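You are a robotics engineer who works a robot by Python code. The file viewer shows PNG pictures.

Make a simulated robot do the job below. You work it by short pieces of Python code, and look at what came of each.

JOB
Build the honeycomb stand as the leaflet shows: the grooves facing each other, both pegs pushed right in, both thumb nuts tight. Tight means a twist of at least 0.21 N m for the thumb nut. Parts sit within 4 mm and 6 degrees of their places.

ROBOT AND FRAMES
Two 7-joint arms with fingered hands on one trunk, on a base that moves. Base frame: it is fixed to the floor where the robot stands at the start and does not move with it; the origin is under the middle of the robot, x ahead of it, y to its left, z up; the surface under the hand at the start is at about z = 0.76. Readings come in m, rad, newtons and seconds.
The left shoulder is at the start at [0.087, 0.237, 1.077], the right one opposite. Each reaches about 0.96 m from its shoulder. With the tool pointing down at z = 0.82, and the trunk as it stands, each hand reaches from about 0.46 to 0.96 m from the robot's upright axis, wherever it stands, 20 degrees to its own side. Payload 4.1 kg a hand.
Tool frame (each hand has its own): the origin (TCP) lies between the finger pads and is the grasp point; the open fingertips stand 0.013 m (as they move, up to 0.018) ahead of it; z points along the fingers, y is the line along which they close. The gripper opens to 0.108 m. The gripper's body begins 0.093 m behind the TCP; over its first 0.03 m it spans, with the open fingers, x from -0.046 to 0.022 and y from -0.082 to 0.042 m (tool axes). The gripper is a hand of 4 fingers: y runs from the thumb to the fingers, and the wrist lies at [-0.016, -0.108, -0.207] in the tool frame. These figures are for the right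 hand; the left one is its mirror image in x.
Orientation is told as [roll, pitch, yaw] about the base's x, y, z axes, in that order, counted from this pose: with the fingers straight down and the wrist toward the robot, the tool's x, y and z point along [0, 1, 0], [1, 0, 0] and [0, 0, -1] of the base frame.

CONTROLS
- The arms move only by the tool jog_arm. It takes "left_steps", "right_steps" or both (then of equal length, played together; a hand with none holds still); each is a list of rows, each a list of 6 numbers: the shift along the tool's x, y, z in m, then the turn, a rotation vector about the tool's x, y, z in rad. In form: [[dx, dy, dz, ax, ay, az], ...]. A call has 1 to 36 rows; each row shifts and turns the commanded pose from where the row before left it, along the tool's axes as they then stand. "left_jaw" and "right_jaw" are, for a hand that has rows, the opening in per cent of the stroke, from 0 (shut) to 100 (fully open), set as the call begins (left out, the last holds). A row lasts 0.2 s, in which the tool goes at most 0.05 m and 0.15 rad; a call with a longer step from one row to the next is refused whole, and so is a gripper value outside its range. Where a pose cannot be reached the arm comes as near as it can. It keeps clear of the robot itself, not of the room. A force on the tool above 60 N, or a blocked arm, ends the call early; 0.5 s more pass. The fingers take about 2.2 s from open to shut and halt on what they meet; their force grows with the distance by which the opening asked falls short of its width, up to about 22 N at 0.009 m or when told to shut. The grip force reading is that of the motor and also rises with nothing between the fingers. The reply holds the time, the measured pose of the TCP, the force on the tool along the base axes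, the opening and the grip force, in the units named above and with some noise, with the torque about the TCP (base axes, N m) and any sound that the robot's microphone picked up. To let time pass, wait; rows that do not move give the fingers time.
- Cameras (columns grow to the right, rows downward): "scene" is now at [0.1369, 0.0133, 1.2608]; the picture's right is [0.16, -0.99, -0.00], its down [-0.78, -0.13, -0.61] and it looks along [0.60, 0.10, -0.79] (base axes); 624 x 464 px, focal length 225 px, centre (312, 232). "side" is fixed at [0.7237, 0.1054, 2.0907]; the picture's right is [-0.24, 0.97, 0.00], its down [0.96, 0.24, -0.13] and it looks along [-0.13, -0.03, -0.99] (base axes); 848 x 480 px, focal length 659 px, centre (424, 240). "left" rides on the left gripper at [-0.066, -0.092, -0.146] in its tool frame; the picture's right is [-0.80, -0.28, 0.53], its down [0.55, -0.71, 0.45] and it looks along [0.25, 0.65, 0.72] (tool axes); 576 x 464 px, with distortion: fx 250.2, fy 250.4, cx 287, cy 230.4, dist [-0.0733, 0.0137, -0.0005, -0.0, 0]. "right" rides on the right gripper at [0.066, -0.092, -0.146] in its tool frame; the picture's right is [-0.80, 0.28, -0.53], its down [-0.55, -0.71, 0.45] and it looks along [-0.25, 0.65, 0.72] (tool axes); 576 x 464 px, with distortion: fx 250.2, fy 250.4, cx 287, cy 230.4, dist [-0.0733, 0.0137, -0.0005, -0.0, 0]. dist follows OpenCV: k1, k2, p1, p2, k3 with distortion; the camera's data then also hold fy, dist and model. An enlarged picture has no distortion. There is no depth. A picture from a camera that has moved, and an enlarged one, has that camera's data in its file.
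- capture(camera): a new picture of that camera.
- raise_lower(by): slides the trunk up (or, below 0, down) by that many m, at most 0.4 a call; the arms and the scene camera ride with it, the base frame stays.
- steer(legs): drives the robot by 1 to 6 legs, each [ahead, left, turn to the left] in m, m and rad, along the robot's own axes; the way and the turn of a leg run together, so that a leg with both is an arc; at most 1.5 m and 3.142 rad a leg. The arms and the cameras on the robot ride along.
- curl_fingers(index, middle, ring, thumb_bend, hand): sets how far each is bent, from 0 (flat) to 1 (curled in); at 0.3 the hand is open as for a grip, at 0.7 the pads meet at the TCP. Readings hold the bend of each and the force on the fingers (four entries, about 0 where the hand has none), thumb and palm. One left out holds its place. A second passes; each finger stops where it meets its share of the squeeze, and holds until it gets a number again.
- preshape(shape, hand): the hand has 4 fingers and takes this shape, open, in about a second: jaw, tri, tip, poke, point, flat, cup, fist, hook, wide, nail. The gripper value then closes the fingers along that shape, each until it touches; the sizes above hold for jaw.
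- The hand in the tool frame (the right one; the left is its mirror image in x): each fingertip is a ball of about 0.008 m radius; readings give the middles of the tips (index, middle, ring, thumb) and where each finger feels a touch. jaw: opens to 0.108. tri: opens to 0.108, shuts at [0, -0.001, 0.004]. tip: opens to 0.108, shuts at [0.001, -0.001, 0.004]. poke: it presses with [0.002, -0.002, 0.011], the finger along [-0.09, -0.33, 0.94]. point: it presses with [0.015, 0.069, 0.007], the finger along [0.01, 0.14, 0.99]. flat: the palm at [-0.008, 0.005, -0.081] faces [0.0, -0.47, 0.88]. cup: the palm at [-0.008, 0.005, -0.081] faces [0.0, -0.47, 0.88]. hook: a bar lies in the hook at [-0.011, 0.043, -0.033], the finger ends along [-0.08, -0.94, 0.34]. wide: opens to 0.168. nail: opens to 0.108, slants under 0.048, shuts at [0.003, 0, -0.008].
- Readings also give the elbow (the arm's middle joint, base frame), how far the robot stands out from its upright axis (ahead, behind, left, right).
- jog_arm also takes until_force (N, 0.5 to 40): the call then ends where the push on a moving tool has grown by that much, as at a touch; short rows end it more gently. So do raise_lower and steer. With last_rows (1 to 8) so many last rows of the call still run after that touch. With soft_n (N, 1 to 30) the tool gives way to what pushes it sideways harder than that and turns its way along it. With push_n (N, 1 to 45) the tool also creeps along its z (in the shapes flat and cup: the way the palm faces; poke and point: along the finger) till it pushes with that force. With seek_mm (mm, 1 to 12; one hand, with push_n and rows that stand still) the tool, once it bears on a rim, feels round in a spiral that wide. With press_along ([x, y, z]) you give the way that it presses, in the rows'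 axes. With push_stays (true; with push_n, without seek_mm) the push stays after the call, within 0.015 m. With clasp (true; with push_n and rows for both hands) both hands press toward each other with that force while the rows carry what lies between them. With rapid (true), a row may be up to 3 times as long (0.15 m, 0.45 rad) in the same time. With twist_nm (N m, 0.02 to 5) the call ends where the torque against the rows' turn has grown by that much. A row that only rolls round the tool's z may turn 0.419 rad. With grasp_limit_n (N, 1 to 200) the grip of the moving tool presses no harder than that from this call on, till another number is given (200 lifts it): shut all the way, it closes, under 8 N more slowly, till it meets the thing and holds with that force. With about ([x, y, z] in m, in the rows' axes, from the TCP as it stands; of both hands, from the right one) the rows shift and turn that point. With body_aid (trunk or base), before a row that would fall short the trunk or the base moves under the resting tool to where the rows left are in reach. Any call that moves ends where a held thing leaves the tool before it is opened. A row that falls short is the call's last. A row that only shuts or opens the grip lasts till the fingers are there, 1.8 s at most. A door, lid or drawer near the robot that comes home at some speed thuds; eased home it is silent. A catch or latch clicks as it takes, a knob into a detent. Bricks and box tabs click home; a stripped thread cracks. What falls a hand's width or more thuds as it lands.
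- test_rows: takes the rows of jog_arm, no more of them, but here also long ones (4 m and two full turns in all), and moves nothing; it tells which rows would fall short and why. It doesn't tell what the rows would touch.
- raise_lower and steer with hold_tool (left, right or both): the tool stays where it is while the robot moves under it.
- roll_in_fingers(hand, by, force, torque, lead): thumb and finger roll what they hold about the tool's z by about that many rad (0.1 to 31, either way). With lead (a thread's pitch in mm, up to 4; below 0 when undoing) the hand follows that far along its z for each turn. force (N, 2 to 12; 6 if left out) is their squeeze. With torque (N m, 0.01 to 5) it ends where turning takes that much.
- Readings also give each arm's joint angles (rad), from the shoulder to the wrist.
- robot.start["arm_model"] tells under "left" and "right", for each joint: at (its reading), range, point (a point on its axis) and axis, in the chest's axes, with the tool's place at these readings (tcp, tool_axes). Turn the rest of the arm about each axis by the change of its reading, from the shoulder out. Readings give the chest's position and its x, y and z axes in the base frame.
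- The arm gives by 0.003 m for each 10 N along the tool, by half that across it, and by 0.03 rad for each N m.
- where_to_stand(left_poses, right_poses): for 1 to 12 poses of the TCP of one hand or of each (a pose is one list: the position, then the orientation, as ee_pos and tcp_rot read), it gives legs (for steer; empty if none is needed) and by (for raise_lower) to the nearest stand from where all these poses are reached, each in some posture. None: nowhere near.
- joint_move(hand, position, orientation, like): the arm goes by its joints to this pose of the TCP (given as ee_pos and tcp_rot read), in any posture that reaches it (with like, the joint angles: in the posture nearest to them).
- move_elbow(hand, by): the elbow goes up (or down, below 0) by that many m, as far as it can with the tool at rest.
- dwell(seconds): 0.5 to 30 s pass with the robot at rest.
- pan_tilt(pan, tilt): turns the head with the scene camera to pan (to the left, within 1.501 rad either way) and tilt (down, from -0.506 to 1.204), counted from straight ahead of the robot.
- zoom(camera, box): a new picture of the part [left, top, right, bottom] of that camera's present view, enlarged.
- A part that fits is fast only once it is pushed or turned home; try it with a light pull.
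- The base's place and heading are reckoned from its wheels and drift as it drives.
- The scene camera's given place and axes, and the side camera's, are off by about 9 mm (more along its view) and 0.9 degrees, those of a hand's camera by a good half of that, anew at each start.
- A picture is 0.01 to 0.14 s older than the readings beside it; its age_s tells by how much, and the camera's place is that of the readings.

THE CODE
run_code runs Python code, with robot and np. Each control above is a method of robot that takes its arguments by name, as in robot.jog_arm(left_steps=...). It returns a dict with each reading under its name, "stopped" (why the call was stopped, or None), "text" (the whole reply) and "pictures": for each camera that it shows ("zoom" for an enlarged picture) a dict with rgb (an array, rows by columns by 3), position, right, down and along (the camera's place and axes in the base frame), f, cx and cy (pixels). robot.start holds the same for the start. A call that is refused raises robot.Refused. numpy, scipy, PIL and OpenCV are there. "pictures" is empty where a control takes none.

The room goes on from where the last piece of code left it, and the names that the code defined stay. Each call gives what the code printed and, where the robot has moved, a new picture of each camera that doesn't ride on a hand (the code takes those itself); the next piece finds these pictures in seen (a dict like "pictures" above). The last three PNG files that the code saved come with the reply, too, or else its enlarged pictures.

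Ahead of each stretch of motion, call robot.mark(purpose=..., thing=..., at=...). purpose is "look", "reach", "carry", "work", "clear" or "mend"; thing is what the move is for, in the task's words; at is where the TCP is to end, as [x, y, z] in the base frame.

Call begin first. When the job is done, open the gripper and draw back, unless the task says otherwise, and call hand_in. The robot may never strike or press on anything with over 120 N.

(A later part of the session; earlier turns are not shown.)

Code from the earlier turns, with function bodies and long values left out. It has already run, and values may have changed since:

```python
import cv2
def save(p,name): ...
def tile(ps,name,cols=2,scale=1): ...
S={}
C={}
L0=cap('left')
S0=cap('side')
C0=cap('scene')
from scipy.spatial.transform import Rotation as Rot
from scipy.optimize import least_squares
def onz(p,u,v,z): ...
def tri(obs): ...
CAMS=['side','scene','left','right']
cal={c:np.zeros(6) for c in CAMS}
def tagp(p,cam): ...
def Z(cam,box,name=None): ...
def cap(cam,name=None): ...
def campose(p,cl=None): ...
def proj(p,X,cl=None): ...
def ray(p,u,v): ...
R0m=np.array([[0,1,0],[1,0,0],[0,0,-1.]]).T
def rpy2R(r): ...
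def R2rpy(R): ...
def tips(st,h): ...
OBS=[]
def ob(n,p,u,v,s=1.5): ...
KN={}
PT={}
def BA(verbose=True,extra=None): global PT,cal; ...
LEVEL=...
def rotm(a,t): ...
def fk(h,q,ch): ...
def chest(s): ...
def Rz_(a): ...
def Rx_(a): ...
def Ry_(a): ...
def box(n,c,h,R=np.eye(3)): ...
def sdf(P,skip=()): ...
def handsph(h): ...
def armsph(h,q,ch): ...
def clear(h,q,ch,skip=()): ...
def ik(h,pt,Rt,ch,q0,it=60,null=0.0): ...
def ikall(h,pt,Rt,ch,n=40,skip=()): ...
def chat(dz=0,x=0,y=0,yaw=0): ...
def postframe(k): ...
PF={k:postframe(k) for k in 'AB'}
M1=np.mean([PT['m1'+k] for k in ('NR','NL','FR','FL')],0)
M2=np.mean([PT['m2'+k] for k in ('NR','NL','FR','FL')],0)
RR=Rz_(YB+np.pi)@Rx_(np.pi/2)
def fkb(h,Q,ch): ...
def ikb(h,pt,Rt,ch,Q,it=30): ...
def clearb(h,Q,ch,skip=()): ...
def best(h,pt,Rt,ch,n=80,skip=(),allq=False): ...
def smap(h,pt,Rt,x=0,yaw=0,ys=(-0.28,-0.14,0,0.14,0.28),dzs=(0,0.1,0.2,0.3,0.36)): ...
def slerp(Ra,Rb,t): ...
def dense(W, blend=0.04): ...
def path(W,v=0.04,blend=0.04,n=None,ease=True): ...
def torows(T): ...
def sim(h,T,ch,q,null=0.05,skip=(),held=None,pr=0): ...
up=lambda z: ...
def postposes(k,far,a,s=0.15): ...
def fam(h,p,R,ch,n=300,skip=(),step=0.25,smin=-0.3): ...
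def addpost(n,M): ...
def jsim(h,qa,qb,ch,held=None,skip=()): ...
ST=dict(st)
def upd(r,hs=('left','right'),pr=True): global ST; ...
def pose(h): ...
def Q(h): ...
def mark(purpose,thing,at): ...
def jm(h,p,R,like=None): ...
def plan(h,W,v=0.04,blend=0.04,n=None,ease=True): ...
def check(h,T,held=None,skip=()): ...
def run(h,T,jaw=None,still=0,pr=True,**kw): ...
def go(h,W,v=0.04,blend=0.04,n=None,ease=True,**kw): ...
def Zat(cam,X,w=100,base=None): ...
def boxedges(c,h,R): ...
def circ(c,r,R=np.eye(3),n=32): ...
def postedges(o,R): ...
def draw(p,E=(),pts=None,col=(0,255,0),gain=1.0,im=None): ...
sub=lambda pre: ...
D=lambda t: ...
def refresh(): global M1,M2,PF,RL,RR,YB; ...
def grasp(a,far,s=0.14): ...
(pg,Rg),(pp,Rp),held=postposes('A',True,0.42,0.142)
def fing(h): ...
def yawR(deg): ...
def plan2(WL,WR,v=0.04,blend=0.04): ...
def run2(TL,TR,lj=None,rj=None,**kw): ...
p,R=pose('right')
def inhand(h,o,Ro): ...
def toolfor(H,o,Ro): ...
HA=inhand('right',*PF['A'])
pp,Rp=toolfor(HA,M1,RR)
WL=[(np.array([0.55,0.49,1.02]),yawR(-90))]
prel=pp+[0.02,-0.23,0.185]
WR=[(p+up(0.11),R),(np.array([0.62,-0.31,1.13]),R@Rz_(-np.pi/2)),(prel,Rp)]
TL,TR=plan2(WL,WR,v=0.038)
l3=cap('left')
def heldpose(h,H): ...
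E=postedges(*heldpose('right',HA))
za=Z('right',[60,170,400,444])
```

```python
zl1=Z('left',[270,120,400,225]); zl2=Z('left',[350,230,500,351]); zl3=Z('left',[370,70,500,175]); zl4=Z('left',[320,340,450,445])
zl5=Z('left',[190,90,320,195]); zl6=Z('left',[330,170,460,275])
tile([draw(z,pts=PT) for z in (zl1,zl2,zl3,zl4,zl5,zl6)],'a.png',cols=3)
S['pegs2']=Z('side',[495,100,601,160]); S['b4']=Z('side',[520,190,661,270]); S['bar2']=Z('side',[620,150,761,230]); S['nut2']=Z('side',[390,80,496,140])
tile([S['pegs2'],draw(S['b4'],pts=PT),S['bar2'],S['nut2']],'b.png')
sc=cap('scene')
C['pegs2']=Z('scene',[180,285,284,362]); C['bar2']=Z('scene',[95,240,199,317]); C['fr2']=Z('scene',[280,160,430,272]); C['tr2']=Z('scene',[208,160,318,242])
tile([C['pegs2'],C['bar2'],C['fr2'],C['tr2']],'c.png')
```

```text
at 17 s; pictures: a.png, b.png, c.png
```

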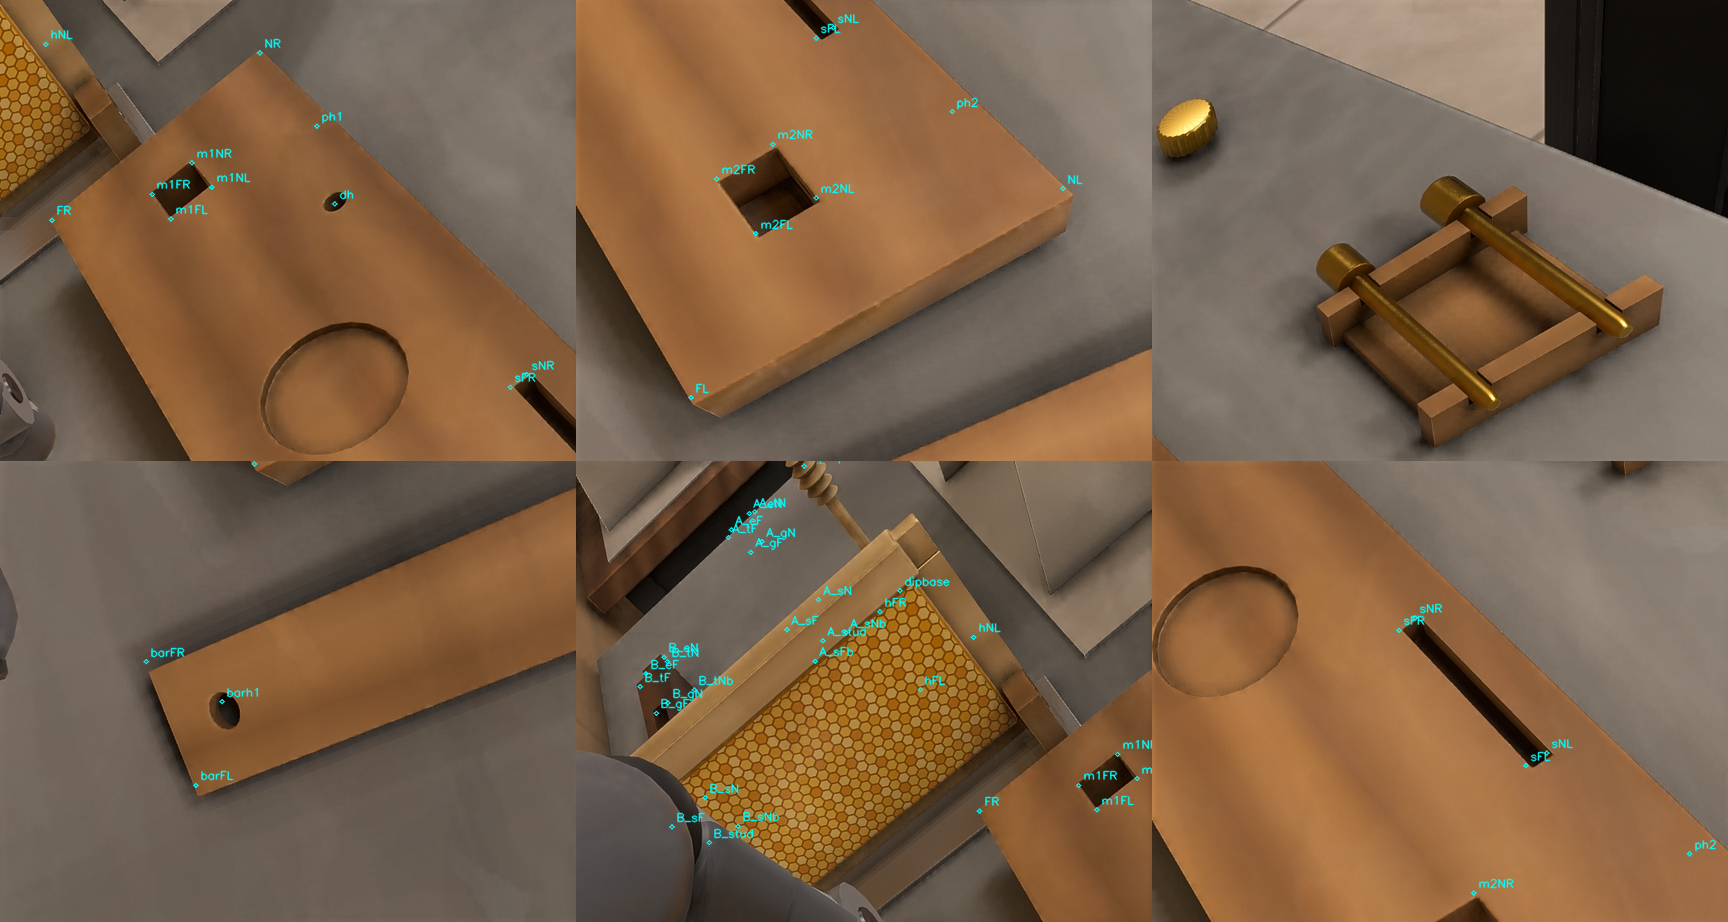

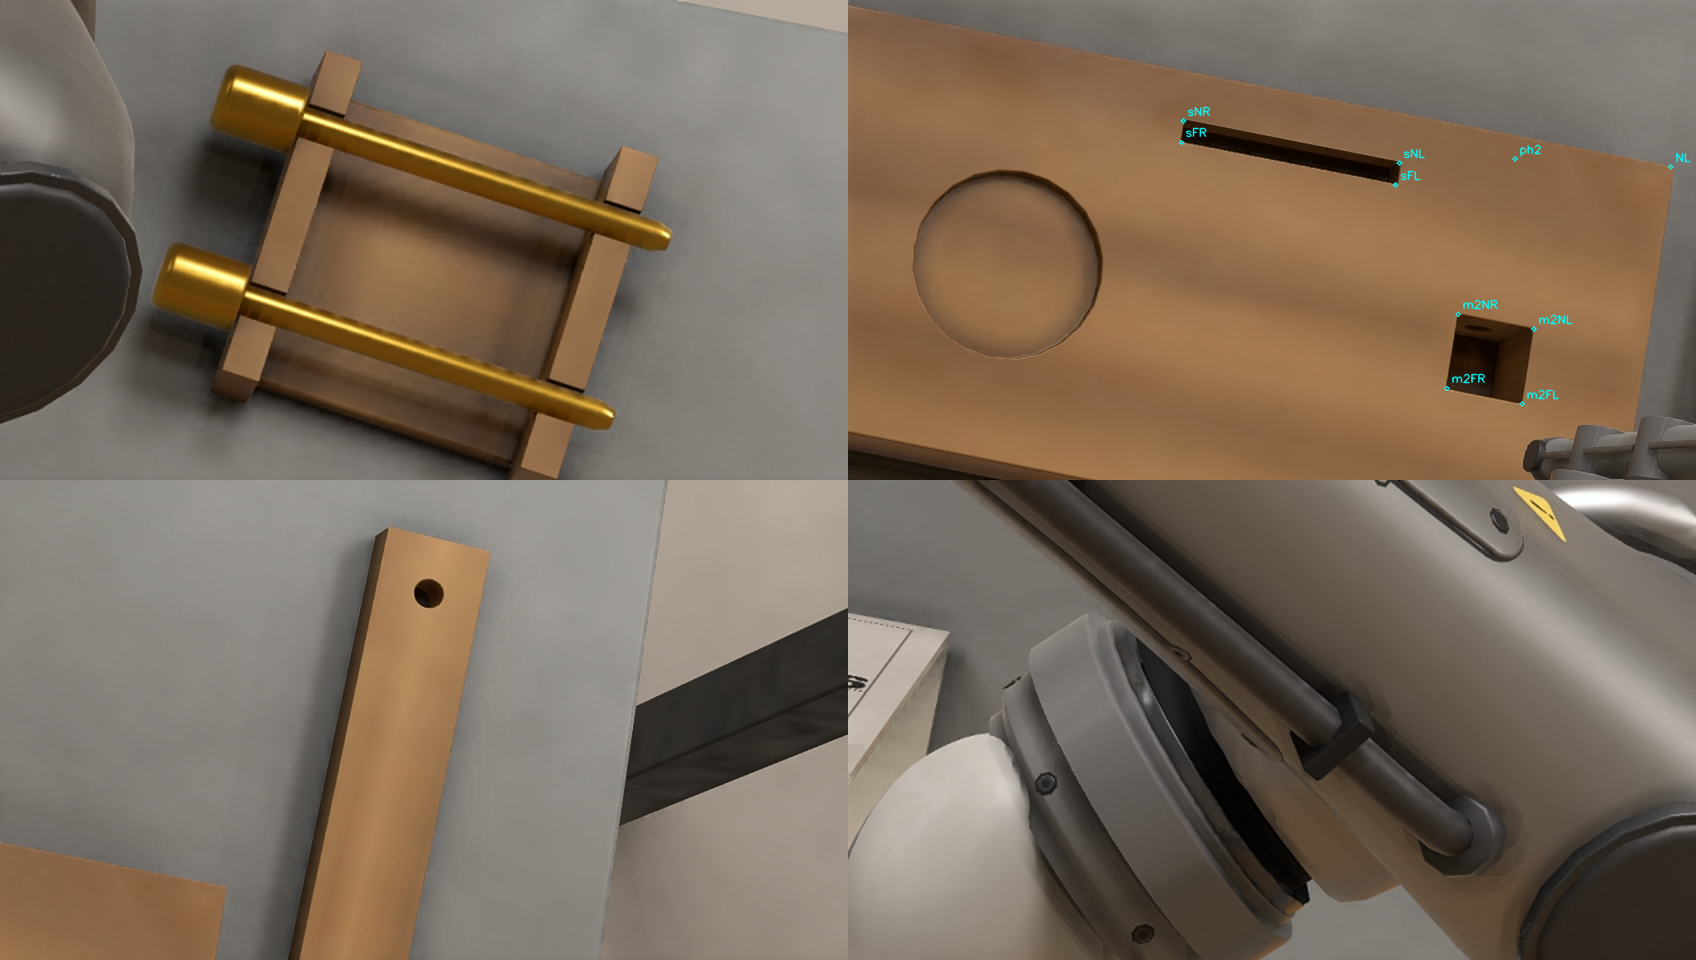

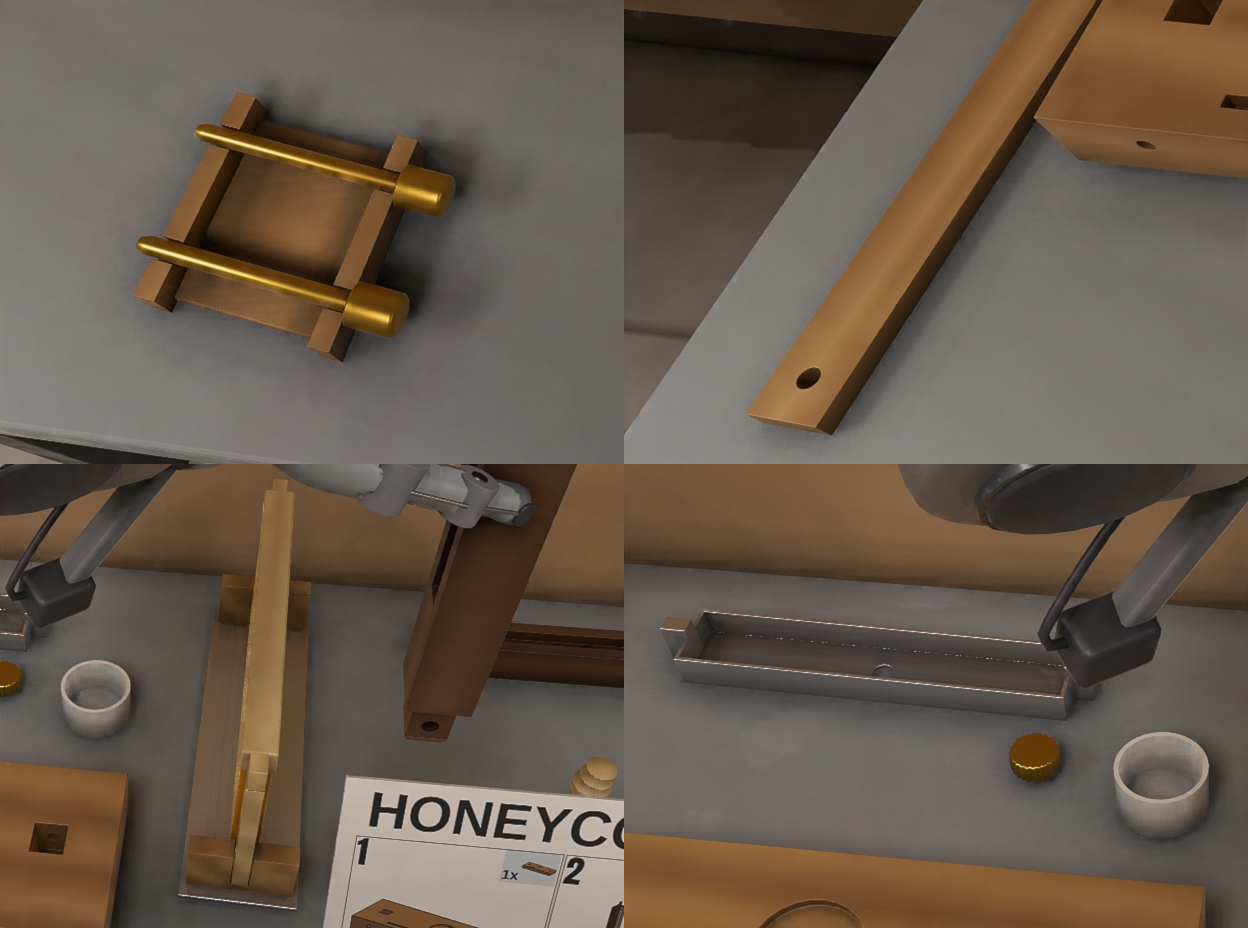

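```python
def sp(p,u,v,w=6):
    g=cv2.GaussianBlur(p['rgb'].astype(np.float32).mean(2),(0,0),1.0)
    c=cv2.cornerSubPix(g,np.array([[[u-.5,v-.5]]],np.float32),(w,w),(-1,-1),(3,40,0.01))[0,0]+.5
    return (float(c[0]),float(c[1])) if np.hypot(c[0]-u,c[1]-v)<3.5 else (u,v)
def obs(p,lst,ox=0,oy=0,s=1.5,ref=True):
    for n,u,v in lst:
        uv=sp(p,u-ox,v-oy) if ref else (u-ox,v-oy); ob(n,p,*uv,s)
obs(zl1,[('NR',262,52),('FR',54,220),('m1NR',193,162),('m1NL',212,187),('m1FL',172,219),('m1FR',153,194),('sFR',512,387)])
obs(zl1,[('dh',335,202),('rec',334.5,388.5)],ref=False)
obs(zl2,[('m2NR',777,147),('m2NL',820,201),('m2FL',758,238),('m2FR',718,182),('NL',1074,197),('FL',694,404),('FLb',722,417),('NLb',1066,229)],576)
obs(zl4,[('barFR',149,672),('barFL',198,796)],0,461); obs(zl4,[('barh1',224.5,710)],0,461,ref=False)
obs(zl6,[('sFR',1402,631),('sNR',1420,618),('sNL',1552,755),('sFL',1532,769)],1152,461)
obs(S['b4'],[('sNR',1185,120),('sFR',1181,142),('sNL',1401,162),('sFL',1397,185),('NL',1674,167)],848,s=1)
obs(S['b4'],[('rec',1007.5,264.5)],848,s=1,ref=False)
obs(S['bar2'],[('barNR',388,528),('barNL',490,551)],0,480,1); obs(S['bar2'],[('barh2',429,593)],0,480,1,False)
obs(C['bar2'],[('barNL',747,414),('barNR',817,422),('NL',1034,118),('NLb',1078,159)],624); obs(C['bar2'],[('barh2',808.5,378),('ph2',1146,145)],624,ref=False)
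# pegs: tip centre, head end centre ; cradle corners
obs(S['pegs2'],[('P1tip',670,238),('P2tip',613,416),('P1neck',301,121),('P2neck',243,298),('P1end',220,95),('P2end',162,272)],s=2,ref=False)
obs(C['pegs2'],[('P2tip',197,131),('P1tip',139,244),('P2neck',397,184),('P1neck',347,300)],s=2.5,ref=False)
obs(zl3,[('P1tip',1627,330),('P2tip',1495,404),('P1neck',1462,209),('P2neck',1356,276)],1152,s=2.5,ref=False)
obs(S['pegs2'],[('cr1',327,50),('cr2',659,157),('cr3',622,146)],s=1); obs(C['pegs2'],[('cr1',327,352),('cr2',134,294),('cr3',155,300)]); obs(zl3,[('cr1',1517,186),('cr2',1663,287),('cr3',1646,276)],1152)
obs(zl3,[('nut2',1186,120)],1152,s=2.5,ref=False); ob('nut2',Z('scene',[290,318,340,355]),312,232,1e3); OBS.pop()
ob('nut2',S0,437.7,107.3,0.5)
LEVEL[0]+=['rec']; LEVEL[1]+=['barNR','barNL','barh2']; LEVEL+=[['FLb','NLb','NRb'],['P1tip','P2tip','P1neck','P2neck','P1end','P2end']]
sd=BA(); refresh()
for n in PT:
    if not n.startswith(('A_','m1','m2')): print(n,PT[n],end='; ')
```

```text
cost 75.05369791300203 214
side [-0.0025 -0.0043 -0.0058  0.003   0.008   0.0083] [0.0024 0.0026 0.0006 0.002  0.0017 0.0006]
scene [-0.0023 -0.0028  0.0018 -0.0099 -0.0061  0.0075] [0.0008 0.0008 0.0004 0.0013 0.0009 0.0007]
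left [ 0.0005 -0.0024  0.0012 -0.0023  0.0055  0.004 ] [0.0007 0.0006 0.0005 0.0012 0.0017 0.0012]
right [-0.0041 -0.0031 -0.0084 -0.0049  0.0076  0.0003] [0.0009 0.0009 0.0008 0.0022 0.002  0.0013]
big [('r1_0', 'side', (np.float64(-6.2), np.float64(14.3)))]
[0.4891 0.1421 0.814 ] [0.4769 0.4622 0.8141] 0.03819776609566479 0.32034904792759755
NR [0.4165 0.0894 0.814 ]; FR [0.5556 0.0952 0.8139]; dh [0.4362 0.2153 0.814 ]; FL [0.5397 0.5144 0.814 ]; barh1 [0.5941 0.5658 0.7745]; barFR [0.6137 0.5473 0.7745]; barFL [0.6142 0.5833 0.7745]; NL [0.4008 0.5093 0.8139]; sFL [0.4273 0.4212 0.814 ]; sFR [0.4299 0.3492 0.814 ]; sNR [0.4227 0.3488 0.814 ]; sNL [0.4199 0.4209 0.814 ]; ph2 [0.4026 0.4606 0.7959]; NLb [0.4002 0.509  0.7712]; ph1 [0.4145 0.1395 0.7961]; NRb [0.4157 0.0892 0.7712]; cup [0.6541 0.1381 0.7993]; nut1 [0.6717 0.2257 0.778 ]; thole [0.7398 0.3528 0.7643]; B_tN [ 0.7573 -0.4037  0.7971]; B_tF [ 0.7926 -0.4023  0.7971]; B_gN [ 0.7648 -0.3338  0.7972]; B_gF [ 0.7789 -0.3332  0.7971]; B_eN [ 0.7645 -0.4322  0.7913]; B_eF [ 0.7882 -0.4309  0.7915]; B_sN [ 0.7456 -0.1555  0.7971]; B_sF [ 0.7809 -0.1537  0.7971]; B_sNb [ 0.7455 -0.1551  0.7618]; B_stud [ 0.7623 -0.1308  0.7796]; B_tNb [ 0.7588 -0.4038  0.7617]; hFL [ 0.5589 -0.0886  0.7906]; hNL [ 0.5092 -0.0907  0.7945]; dipbase [ 0.5377 -0.2157  0.7937]; diptop [ 0.5379 -0.2173  0.9035]; hFR [ 0.5619 -0.2416  0.7797]; rec [0.4832 0.3022 0.8139]; FLb [0.5401 0.5152 0.7712]; barNR [0.2545 0.5527 0.7745]; barNL [0.2542 0.5888 0.7744]; barh2 [0.2735 0.5705 0.7745]; P1tip [0.2498 0.3264 0.7837]; P2tip [0.2995 0.3218 0.7837]; P1neck [0.2417 0.2274 0.7837]; P2neck [0.291  0.2229 0.7837]; P1end [0.2398 0.2055 0.7837]; P2end [0.2894 0.2011 0.7837]; cr1 [0.2213 0.2299 0.7823]; cr2 [0.2297 0.3195 0.7832]; cr3 [0.2288 0.3095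 0.7833]; nut2 [0.2693 0.0327 0.7778];
at 17 s; pictures: 121_zoom.png
```

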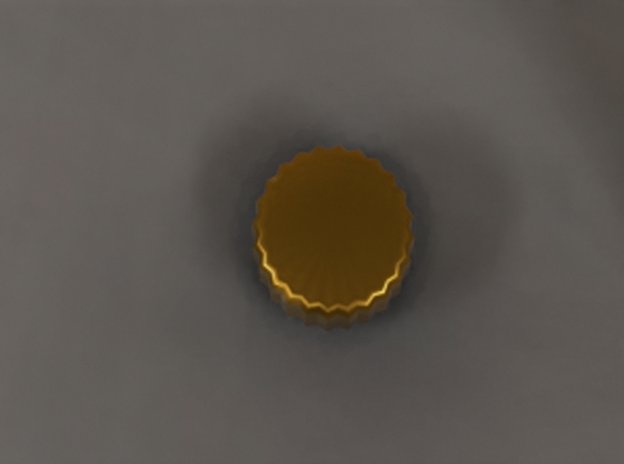

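```python
print(tri([(sc,127,166),(L0,118.5,367)]), tri([(sc,114,162),(L0,100,380),(C0,88,131)]))
print(onz(S0,823,470,0.8),onz(S0,846,240,0.8))
print('legs',onz(sc,196,412,0),onz(C0,200,362,0))
P,rr=armsph('left',Q('left'),chest(ST)); print((P[:,2]-rr).min(),P[[5,6,13,14]])
```

```text
(array([0.8287, 0.9601, 0.7688]), [0.0077, 0.0077]) (array([0.7869, 0.9481, 0.8254]), [0.0048, 0.0136, 0.009])
[0.8016 0.9113 0.8   ] [0.3529 0.8882 0.8   ]
legs [0.0086 0.5776 0.    ] [0.2033 0.5954 0.    ]
1.0636733345645588 [[0.2313 0.588  1.1337]
 [0.283  0.5919 1.1525]
 [0.5608 0.5974 1.2301]
 [0.5235 0.5337 1.278 ]]
at 17 s; pictures: none, as the robot has not moved
```

```python
mark('carry','post',pp)
upd(robot.steer(legs=[[0,0.22,0]])); print(ST['robot x, y, heading'],ST['chest position']); fing('right')
r4=cap('right'); l4=cap('left'); s4=cap('scene')
E=postedges(*heldpose('right',HA))
za=Zat('scene',M1,110,s4); zb=Zat('scene',M2,110,s4); zc=Zat('right',M1,130,r4); zd=Zat('left',M2,130,l4); ze=Zat('left',M1+up(0.05),110,l4)
tile([draw(z,E,PT) for z in (za,zb,zc,zd,ze,r4)],'a.png',cols=3)
```

```text
t 19.9 stopped: None
  left [0.5487, 0.7123, 1.0211] [-0.001, 0.001, -1.571] F [-0.1, -0.1, 0.0] T [0.01, 0.03, 0.02] w 0.1077 0.0 q [ 0.59  1.27 -0.13  1.57  1.98 -1.78 -1.13] elb [0.2326, 0.8076, 1.1368]
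  right [0.5089, 0.1436, 1.1384] [-1.159, 0.001, 0.036] F [0.6, -0.4, -3.5] T [0.02, -0.03, 0.05] w 0.0262 21.8 q [ 2.38  0.31 -2.02  1.79 -1.6   1.76 -1.96] elb [0.3606, 0.0955, 1.4816]
[0.0002, 0.222, 0.001] [0.0031, 0.2253, 1.1966]
[[0.0088, 0.0196, 0.0044], [-0.0106, 0.0203, 0.0034], [-0.0267, 0.0203, -0.0001], [-0.0022, -0.0259, 0.0029]] [12.0, 6.1, 3.5, 0.1, 21.5, 0.1] [-0.25, 0.1, 0.04]
at 20 s; pictures: scene, side, a.png
```

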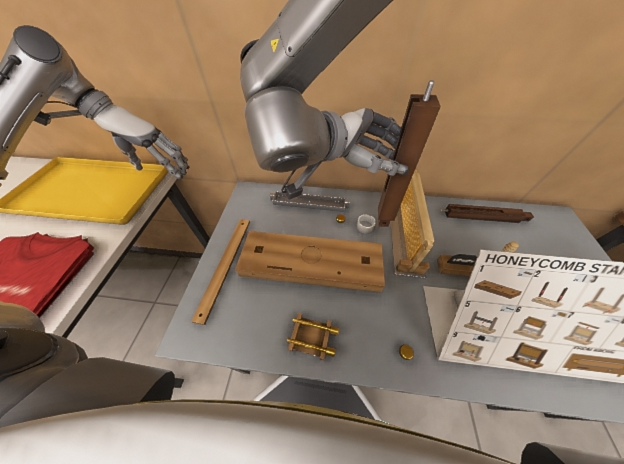

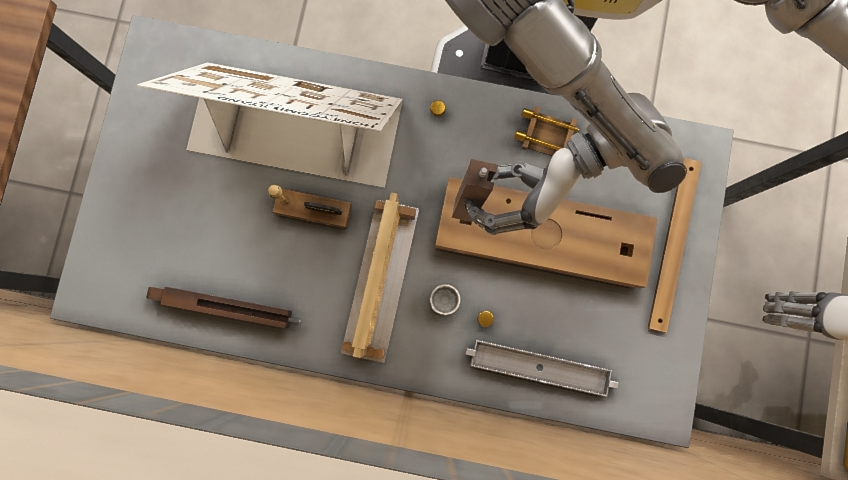

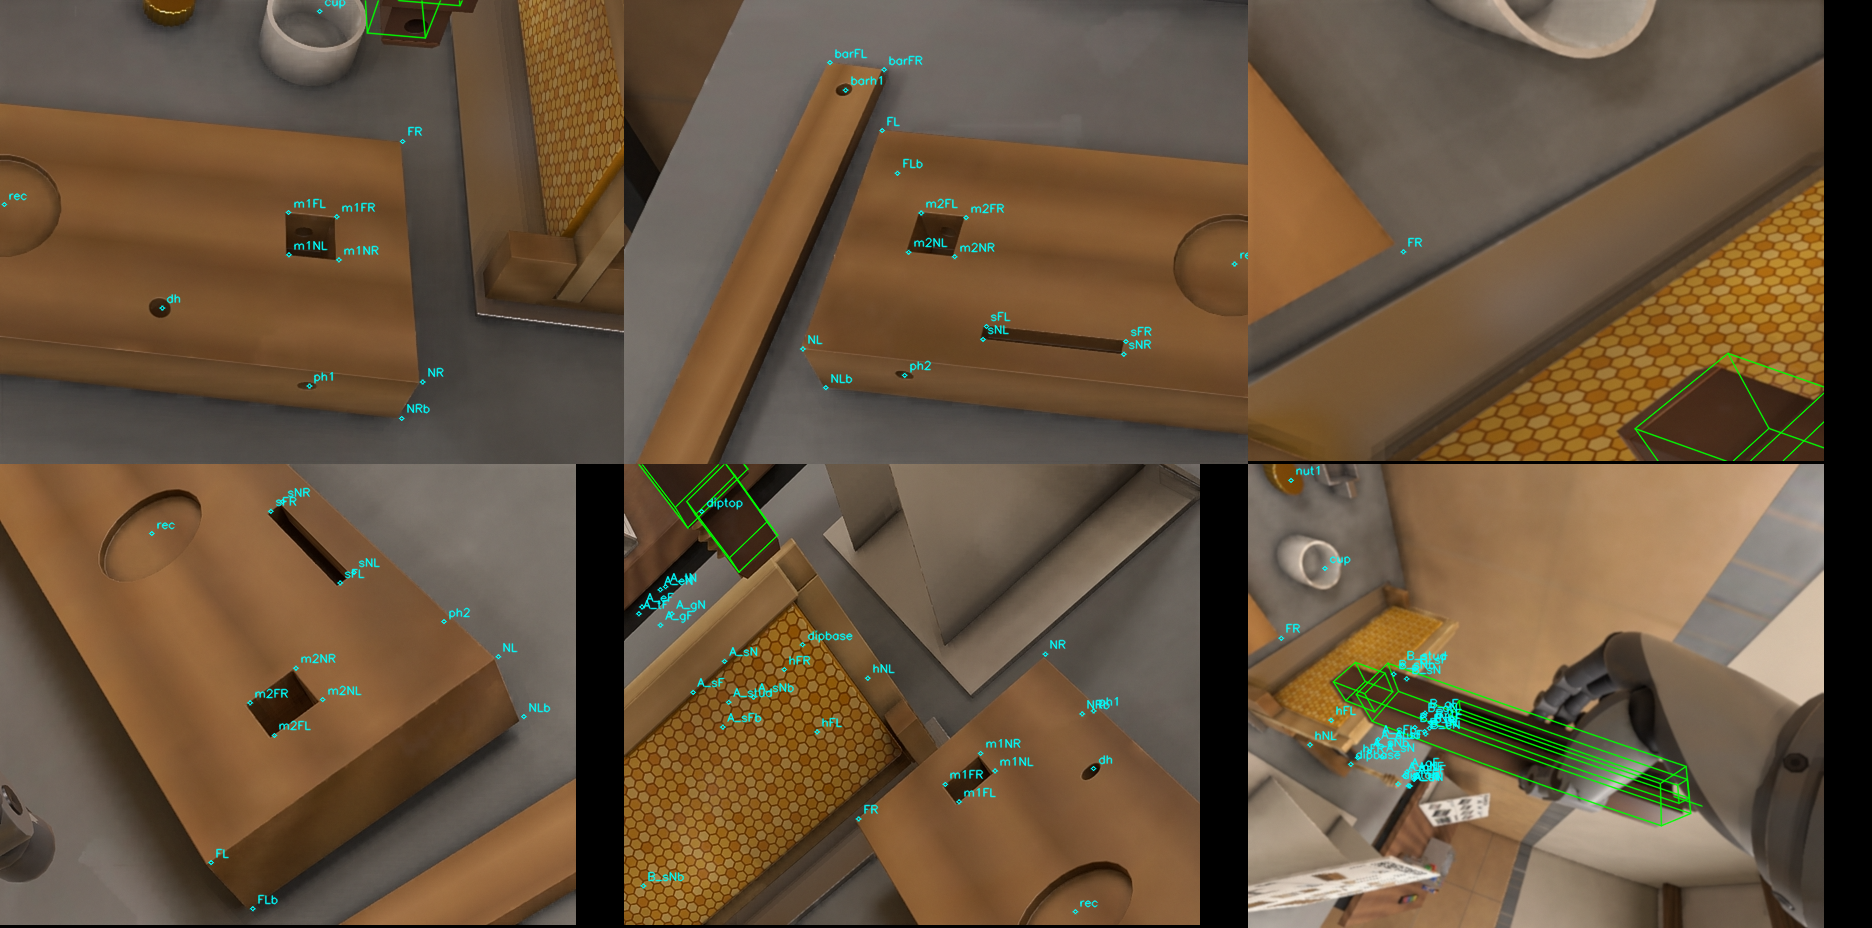

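```python
STAND=1
for o in OBS: o[1].setdefault('stand',0)
KNst={n:0 for n in KN}
for z in (za,zb,zc,zd,ze,r4,l4,s4): z['stand']=1
cal['st0']=np.zeros(3)
_Z,_cap=Z,cap
def Z(cam,box,name=None): p=_Z(cam,box,name); p['stand']=STAND; return p
def cap(cam,name=None): p=_cap(cam,name); p['stand']=STAND; return p
def stT(cl,s):
    if s==STAND: return np.zeros(3),np.eye(3)
    c=cl['st%d'%s]; return np.array([c[0],c[1],0]),rotm(np.array([0,0,1.]),c[2])
def campose(p,cl=None):
    cl=cl or cal
    if '_R' not in p:
        M=np.array([p['right'],p['down'],p['along']]).T; U,_,Vt=np.linalg.svd(M); p['_R']=U@Vt
    c=cl[p['cam']]; n=np.linalg.norm(c[3:])
    o=np.array(p['position'])+p['_R']@c[:3]; R=p['_R']@rotm(c[3:],n) if n>1e-12 else p['_R']
    if p['cam']!='side':
        t,Rs=stT(cl,p.get('stand',0)); o=Rs@o+t; R=Rs@R
    return o,R
def BA(verbose=True):
    global cal,PT
    from scipy.sparse import lil_matrix
    names=list(dict.fromkeys(o[0] for o in OBS if o[0] not in KN))
    cnt={n:len(set(tuple(np.round(o[1]['position'],2)) for o in OBS if o[0]==n)) for n in names}
    lev={n:i for i,g in enumerate(LEVEL) for n in g}
    names=[n for n in names if cnt[n]>=2 or n in lev]; X0=[]
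    for n in names:
        oo=[(o[1],o[2],o[3]) for o in OBS if o[0]==n]
        X0.append(PT[n] if n in PT else tri(oo)[0] if cnt[n]>=2 else onz(*oo[0],0.8))
    idx={n:i for i,n in enumerate(names)}; use=[o for o in OBS if o[0] in idx or o[0] in KN]
    pics={}
    for o in use: pics.setdefault(id(o[1]),[]).append(o)
    use=[o for g in pics.values() for o in g]
    sig={'side':[.004,.004,.008,.009,.009,.009],'scene':[.004,.004,.008,.009,.009,.009],'left':[.003,.003,.005,.005,.005,.005],'right':[.003,.003,.005,.005,.005,.005]}
    keys=CAMS+['st%d'%s for s in range(STAND)]
    for k in keys[4:]: sig[k]=[.005,.005,.01]; cal.setdefault(k,np.zeros(3))
    off=np.r_[0,np.cumsum([len(sig[k]) for k in keys])]; nc=off[-1]
    G=[(g[0][1],np.array([idx.get(o[0],-1) for o in g]),np.array([o[2:4] for o in g],float),np.array([o[4] for o in g],float),[o[0] for o in g]) for g in pics.values()]
    li=np.array([idx[n] for n in names if n in lev]); lg=np.array([lev[n] for n in names if n in lev])
    def f(x,det=False):
        cl={k:x[off[i]:off[i+1]] for i,k in enumerate(keys)}; X=x[nc:nc+3*len(names)].reshape(-1,3); zs=x[nc+3*len(names):]
        r=[cl[k]/sig[k] for k in keys]; rr=[]
        for p,ii,uv,s,nn in G:
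            P=X[ii]
            for j in np.where(ii<0)[0]:
                t,Rs=stT(cl,KNst[nn[j]]); P[j]=Rs@KN[nn[j]]+t
            e=proj(p,P,cl)-uv; r.append((e/s[:,None]).ravel()); rr+=list(e)
        r.append((X[li,2]-zs[lg])/0.0002)
        return rr if det else np.concatenate(r)
    x0=np.r_[np.concatenate([cal[k] for k in keys]),np.ravel(X0),[np.mean([X0[idx[n]][2] for n in g if n in idx]) for g in LEVEL]]
    Sp=lil_matrix((len(f(x0)),len(x0))); Sp[:nc+2*len(use),:nc]=1
    for j,o in enumerate(use):
        if o[0] in idx: Sp[nc+2*j:nc+2*j+2,nc+3*idx[o[0]]:nc+3*idx[o[0]]+3]=1
    for j,(a,b) in enumerate(zip(li,lg)): Sp[nc+2*len(use)+j,nc+3*a+2]=1; Sp[nc+2*len(use)+j,nc+3*len(names)+b]=1
    from scipy.optimize._numdiff import approx_derivative,group_columns
    Sp=Sp.tocsc(); grp=group_columns(Sp)
    s=least_squares(f,x0,jac=lambda x: approx_derivative(f,x,method='2-point',abs_step=1e-6,sparsity=(Sp,grp)).toarray(),x_scale=0.01,loss='soft_l1',f_scale=2,max_nfev=40)
    x=s.x; cal={k:x[off[i]:off[i+1]].copy() for i,k in enumerate(keys)}
    PT={n:x[nc+3*i:nc+3+3*i].copy() for n,i in idx.items()}
    if verbose:
        print('cost',round(s.cost,1),len(use),{k:cal[k].round(4).tolist() for k in keys})
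        print('big',[(o[0],o[1]['cam'],e.round(1).tolist()) for e,o in zip(f(x,True),use) if np.abs(e).max()>2.2*o[4]])
obs(za,[('FR',401,141),('NR',419,382),('NRb',400,417),('m1FL',286,212),('m1FR',335,217),('m1NR',336,260),('m1NL',286,254)]); obs(za,[('dh',160,308),('ph1',306,386)],ref=False)
obs(zb,[('FL',881,129),('NL',803,348),('NLb',826,386),('m2FL',920,211),('m2FR',965,216),('m2NR',954,256),('m2NL',908,251),('barFL',829,61),('barFR',883,68),('sNL',982,339),('sFR',1124,341)],624); obs(zb,[('barh1',844,89.5),('ph2',904,375)],624,ref=False)
obs(zc,[('FR',1394,244)],1248,s=2)
obs(zd,[('FL',207,866),('FLb',250,911),('NL',495,660),('NLb',519,720),('m2FR',247,705),('m2FL',271,738),('m2NL',319,703),('m2NR',293,671)],0,464); obs(zd,[('rec',150.5,535.5)],0,464,ref=False)
obs(ze,[('NR',1043,658),('FR',857,823)],624,464); obs(ze,[('dh',1091,771)],624,464,ref=False)
BA(); refresh()
o_,R_=heldpose('right',HA)
h1=Zat('scene',o_,70,s4); h2=Zat('scene',o_+up(0.25),90,s4); h3=Zat('side',o_+up(0.2),110); h4=Zat('right',o_+up(0.025),170,r4); h5=Zat('left',o_,96,l4)
tile([draw(z,gain=1.5) for z in (h1,h2,h4,h5)],'a.png'); save(draw(h3,gain=1.3),'b.png')
```

```text
cost 97.7 249 {'side': [-0.0004, -0.0046, -0.0052, 0.0026, 0.0071, 0.0109], 'scene': [-0.003, -0.0018, 0.0022, -0.0086, -0.0051, 0.0075], 'left': [0.0008, -0.0019, 0.002, -0.0016, 0.0061, 0.0053], 'right': [-0.0038, -0.0034, -0.0079, -0.006, 0.007, 0.0006], 'st0': [-0.0002, 0.0018, -0.0019]}
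big [('r1_0', 'side', [-7.7, 15.4])]
[0.4892 0.1433 0.8133] [0.4778 0.4632 0.8133] 0.03547549672553397 0.3201865048418553
at 20 s; pictures: a.png, b.png
```

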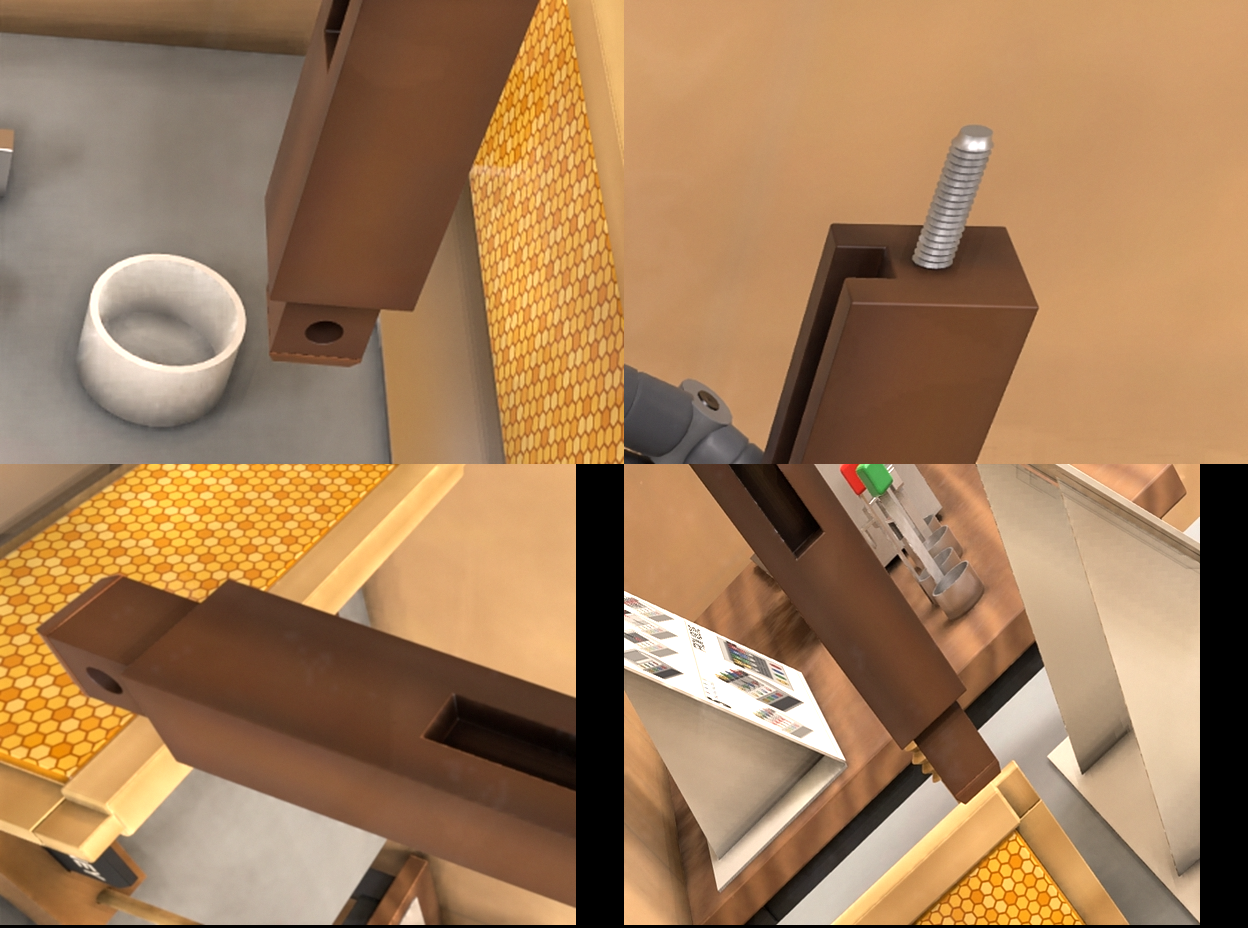

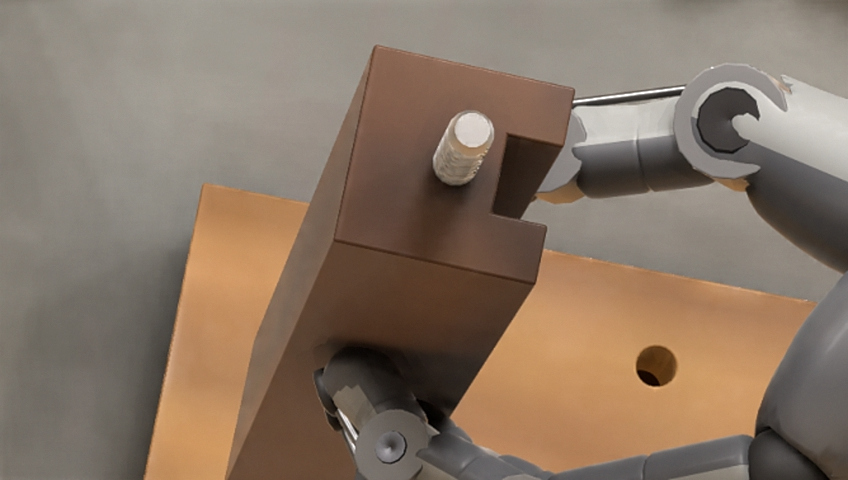

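```python
def fitpose(ob_,o,R,dims=None,pr=True,prior=None):
    dims=dims or {}; dk=list(dims)
    def f(x):
        Rr=Rot.from_rotvec(x[3:6]).as_matrix()@R; d=dict(zip(dk,x[6:])); r=[]
        for p,m,u,v in ob_:
            X=o+x[:3]+Rr@np.array(m(d) if callable(m) else m,float); r.append((proj(p,X)-[u,v])*np.linalg.norm(X-p['position'])/p['f']*1000)
        r.append(x[:6]/np.array(prior or [.03,.03,.03,.3,.3,.3]))
        return np.concatenate(r)
    s=least_squares(f,np.r_[np.zeros(6),[dims[k] for k in dk]],x_scale=0.01,loss='soft_l1',f_scale=0.7); x=s.x
    if pr: print('shift',x[:3],'rot deg',np.degrees(x[3:6]).round(2),{k:round(v,4) for k,v in zip(dk,x[6:])},'res mm',np.linalg.norm(s.fun[:-6].reshape(-1,2),axis=1).round(1))
    return o+x[:3],Rot.from_rotvec(x[3:6]).as_matrix()@R
def pc(sx,top,sz): return lambda d:[sx*d.get('w',0.0178),top*d.get('L',0.2485),sz*d.get('w',0.0178)]
def gc(sx): return lambda d:[sx*0.0071,d.get('g',0.07),d.get('w',0.0178)]
def tc(sx,sz): return lambda d:[sx*d.get('t',0.012),-d.get('tl',0.029),sz*d.get('t',0.012)]
stud=lambda d:[0,d.get('L',0.2485)+d.get('s',0.024),0]
O=[(h1,pc(1,0,1),271,299),(h1,pc(1,0,-1),414,310),(h1,pc(-1,0,1),265,204),(h1,lambda d:[d['t'],-d['ph'],0],324,332),
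 (h2,pc(1,1,1),850-624,304),(h2,pc(1,1,-1),1038-624,308),(h2,pc(-1,1,-1),1005-624,227),(h2,pc(-1,1,1),832-624,224),(h2,stud,976-624,132),
 (h3,pc(1,1,-1),375,45),(h3,pc(1,1,1),574,88),(h3,pc(-1,1,1),534,284),(h3,pc(-1,1,-1),335,239),(h3,stud,473,129),
 (h4,pc(-1,0,1),229,579-464),(h4,pc(1,0,1),128,666-464),(h4,pc(1,0,-1),175,760-464),(h4,gc(-1),454,694-464),(h4,gc(1),423,738-464),(h4,tc(-1,1),124,577-464),(h4,tc(1,1),48,638-464),(h4,lambda d:[d['t'],-d['ph'],0],105,681-464),
 (h5,pc(1,0,1),965-624,691-464),(h5,pc(-1,0,1),902-624,749-464),(h5,gc(1),822-624,531-464),(h5,gc(-1),797-624,559-464),(h5,tc(1,1),997-624,765-464),(h5,tc(-1,1),957-624,799-464)]
o2,R2=fitpose(O,o_,R_,dict(w=0.018,L=0.25,g=0.07,t=0.012,tl=0.029,s=0.024,ph=0.018))
print(o2,np.degrees(Rot.from_matrix(R2@RR.T).as_rotvec()))
HA=inhand('right',o2,R2); print(HA[0])
```

```text
shift [ 0.0001 -0.006  -0.004 ] rot deg [-1.3  -0.9  -0.66] {'w': np.float64(0.0177), 'L': np.float64(0.2497), 'g': np.float64(0.07), 't': np.float64(0.0115), 'tl': np.float64(0.0293), 's': np.float64(0.0242), 'ph': np.float64(0.019)} res mm [0.4 0.8 2.1 0.5 1.  0.1 0.3 0.3 0.4 0.4 0.3 0.6 0.4 0.3 1.  3.6 1.6 1.3 1.2 0.9 0.2 0.  0.6 1.5 1.4 1.7 1.2 0.5]
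[0.5094 0.1306 0.9945] [-1.5362 -1.0447 -0.6285]
[0.1267 0.0002 0.0695]
at 20 s; pictures: none, as the robot has not moved
```

```python
def addheld(tag,O,dims):
    for p,m,u,v in O:
        X=np.array(m(dims) if callable(m) else m); ob(tag+str(np.round(X,3).tolist()),p,u,v,max(2,0.0004*p['f']/np.linalg.norm(o2-p['position'])))
PD=dict(w=0.0178,L=0.2497,g=0.07,t=0.0118,tl=0.0293,s=0.0242,ph=0.019)
addheld('hA',[o for i,o in enumerate(O) if i not in(2,15)],PD)
BA(); refresh()
o2,R2=fitpose([o for i,o in enumerate(O) if i not in(2,15)],o_,R_,PD)
HA=inhand('right',o2,R2)
pt,Rt=toolfor(HA,M1+up(0.034+0.007),RR)
T=plan('right',[(pt+up(0.06),Rt),(pt,Rt)],v=0.03); check('right',T)
mark('carry','post',pt-up(0.041))
run('right',T); fing('right')
```

```text
cost 100.0 275 {'side': [0.0008, -0.0039, -0.0051, 0.0031, 0.0063, 0.011], 'scene': [-0.0033, -0.0016, 0.0024, -0.0083, -0.005, 0.0077], 'left': [0.0008, -0.0018, 0.0022, -0.0016, 0.0063, 0.0055], 'right': [-0.0035, -0.0034, -0.0079, -0.006, 0.0063, 0.0008], 'st0': [-0.0002, 0.0019, -0.0019]}
big [('r1_0', 'side', [-8.3, 15.3]), ('FR', 'left', [-3.4, 0.1])]
[0.4892 0.1435 0.8132] [0.4779 0.4633 0.8133] 0.03529183133129018 0.32008127566341416
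shift [ 0.     -0.0059 -0.0041] rot deg [-1.35 -0.89 -0.63] {'w': np.float64(0.0178), 'L': np.float64(0.2496), 'g': np.float64(0.0701), 't': np.float64(0.0115), 'tl': np.float64(0.0293), 's': np.float64(0.0242), 'ph': np.float64(0.0189)} res mm [0.5 0.6 0.5 0.7 0.1 0.3 0.4 0.1 0.1 0.1 0.4 0.1 0.1 0.7 1.5 1.  1.  1.2 0.4 0.1 0.6 1.5 1.2 1.6 1.4 0.4]
sim {'n': 8, 'bad': [], 'clear': (0.128, 'body', 4, 0), 'margin': 0.25, 'held': (9,)} [ 2.16  0.1  -2.09  1.74 -1.66  1.71 -1.72]
test: every row is in reach
t 21.8 stopped: None
  right [0.4918, 0.1512, 0.9976] [-1.128, 0.016, 0.043] F [0.5, 0.4, -2.5] T [0.01, -0.02, 0.03] w 0.0266 21.4 q [ 2.16  0.1  -2.08  1.75 -1.66  1.72 -1.7 ] elb [0.4043, 0.1466, 1.3835]
  | right joints allow a turn about the tool's z of: [0.175, -1.047]
[[0.0088, 0.0196, 0.0044], [-0.0106, 0.0203, 0.0034], [-0.0267, 0.0203, -0.0001], [-0.0022, -0.0259, 0.0029]] [11.9, 6.1, 3.5, 0.1, 21.5, 0.0] [-0.25, 0.1, 0.04]
at 22 s; pictures: scene, side
```

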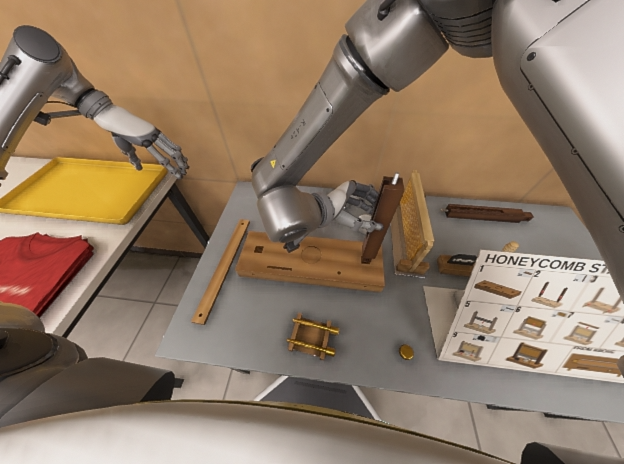

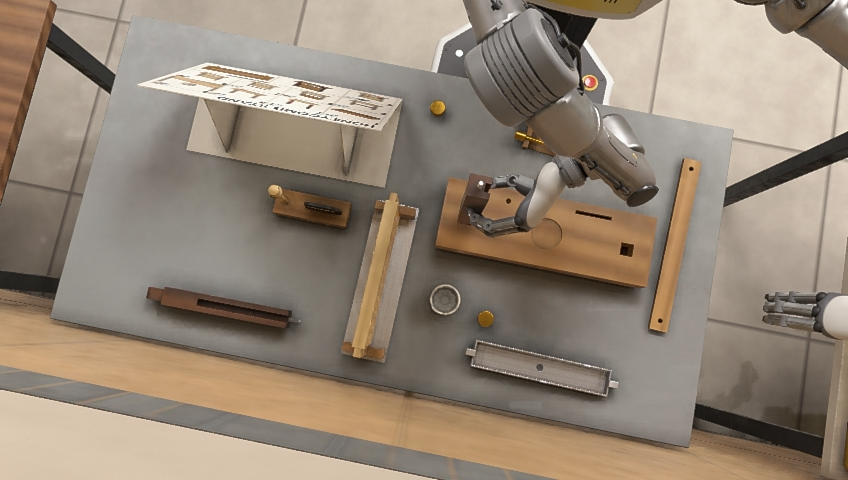

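```python
o_,R_=heldpose('right',HA); E=postedges(o_,R_)
s5=cap('scene');r5=cap('right');l5=cap('left')
h1=Zat('scene',M1+up(0.02),60,s5); h4=Zat('right',M1+up(0.03),150,r5); h5=Zat('left',M1+up(0.03),70,l5); h2=Zat('scene',o_+up(0.25),70,s5); h3=Zat('side',o_+up(0.2),110)
mp={k:v for k,v in PT.items() if k.startswith('m1') or k in('FR','NR')}
tile([draw(z,gain=1.5) for z in (h1,h2,h4,h5)],'a.png'); tile([draw(z,E,mp,gain=1.5) for z in (h1,h2,h4,h5,h3)],'b.png',cols=3)
```

```text
at 22 s; pictures: a.png
```

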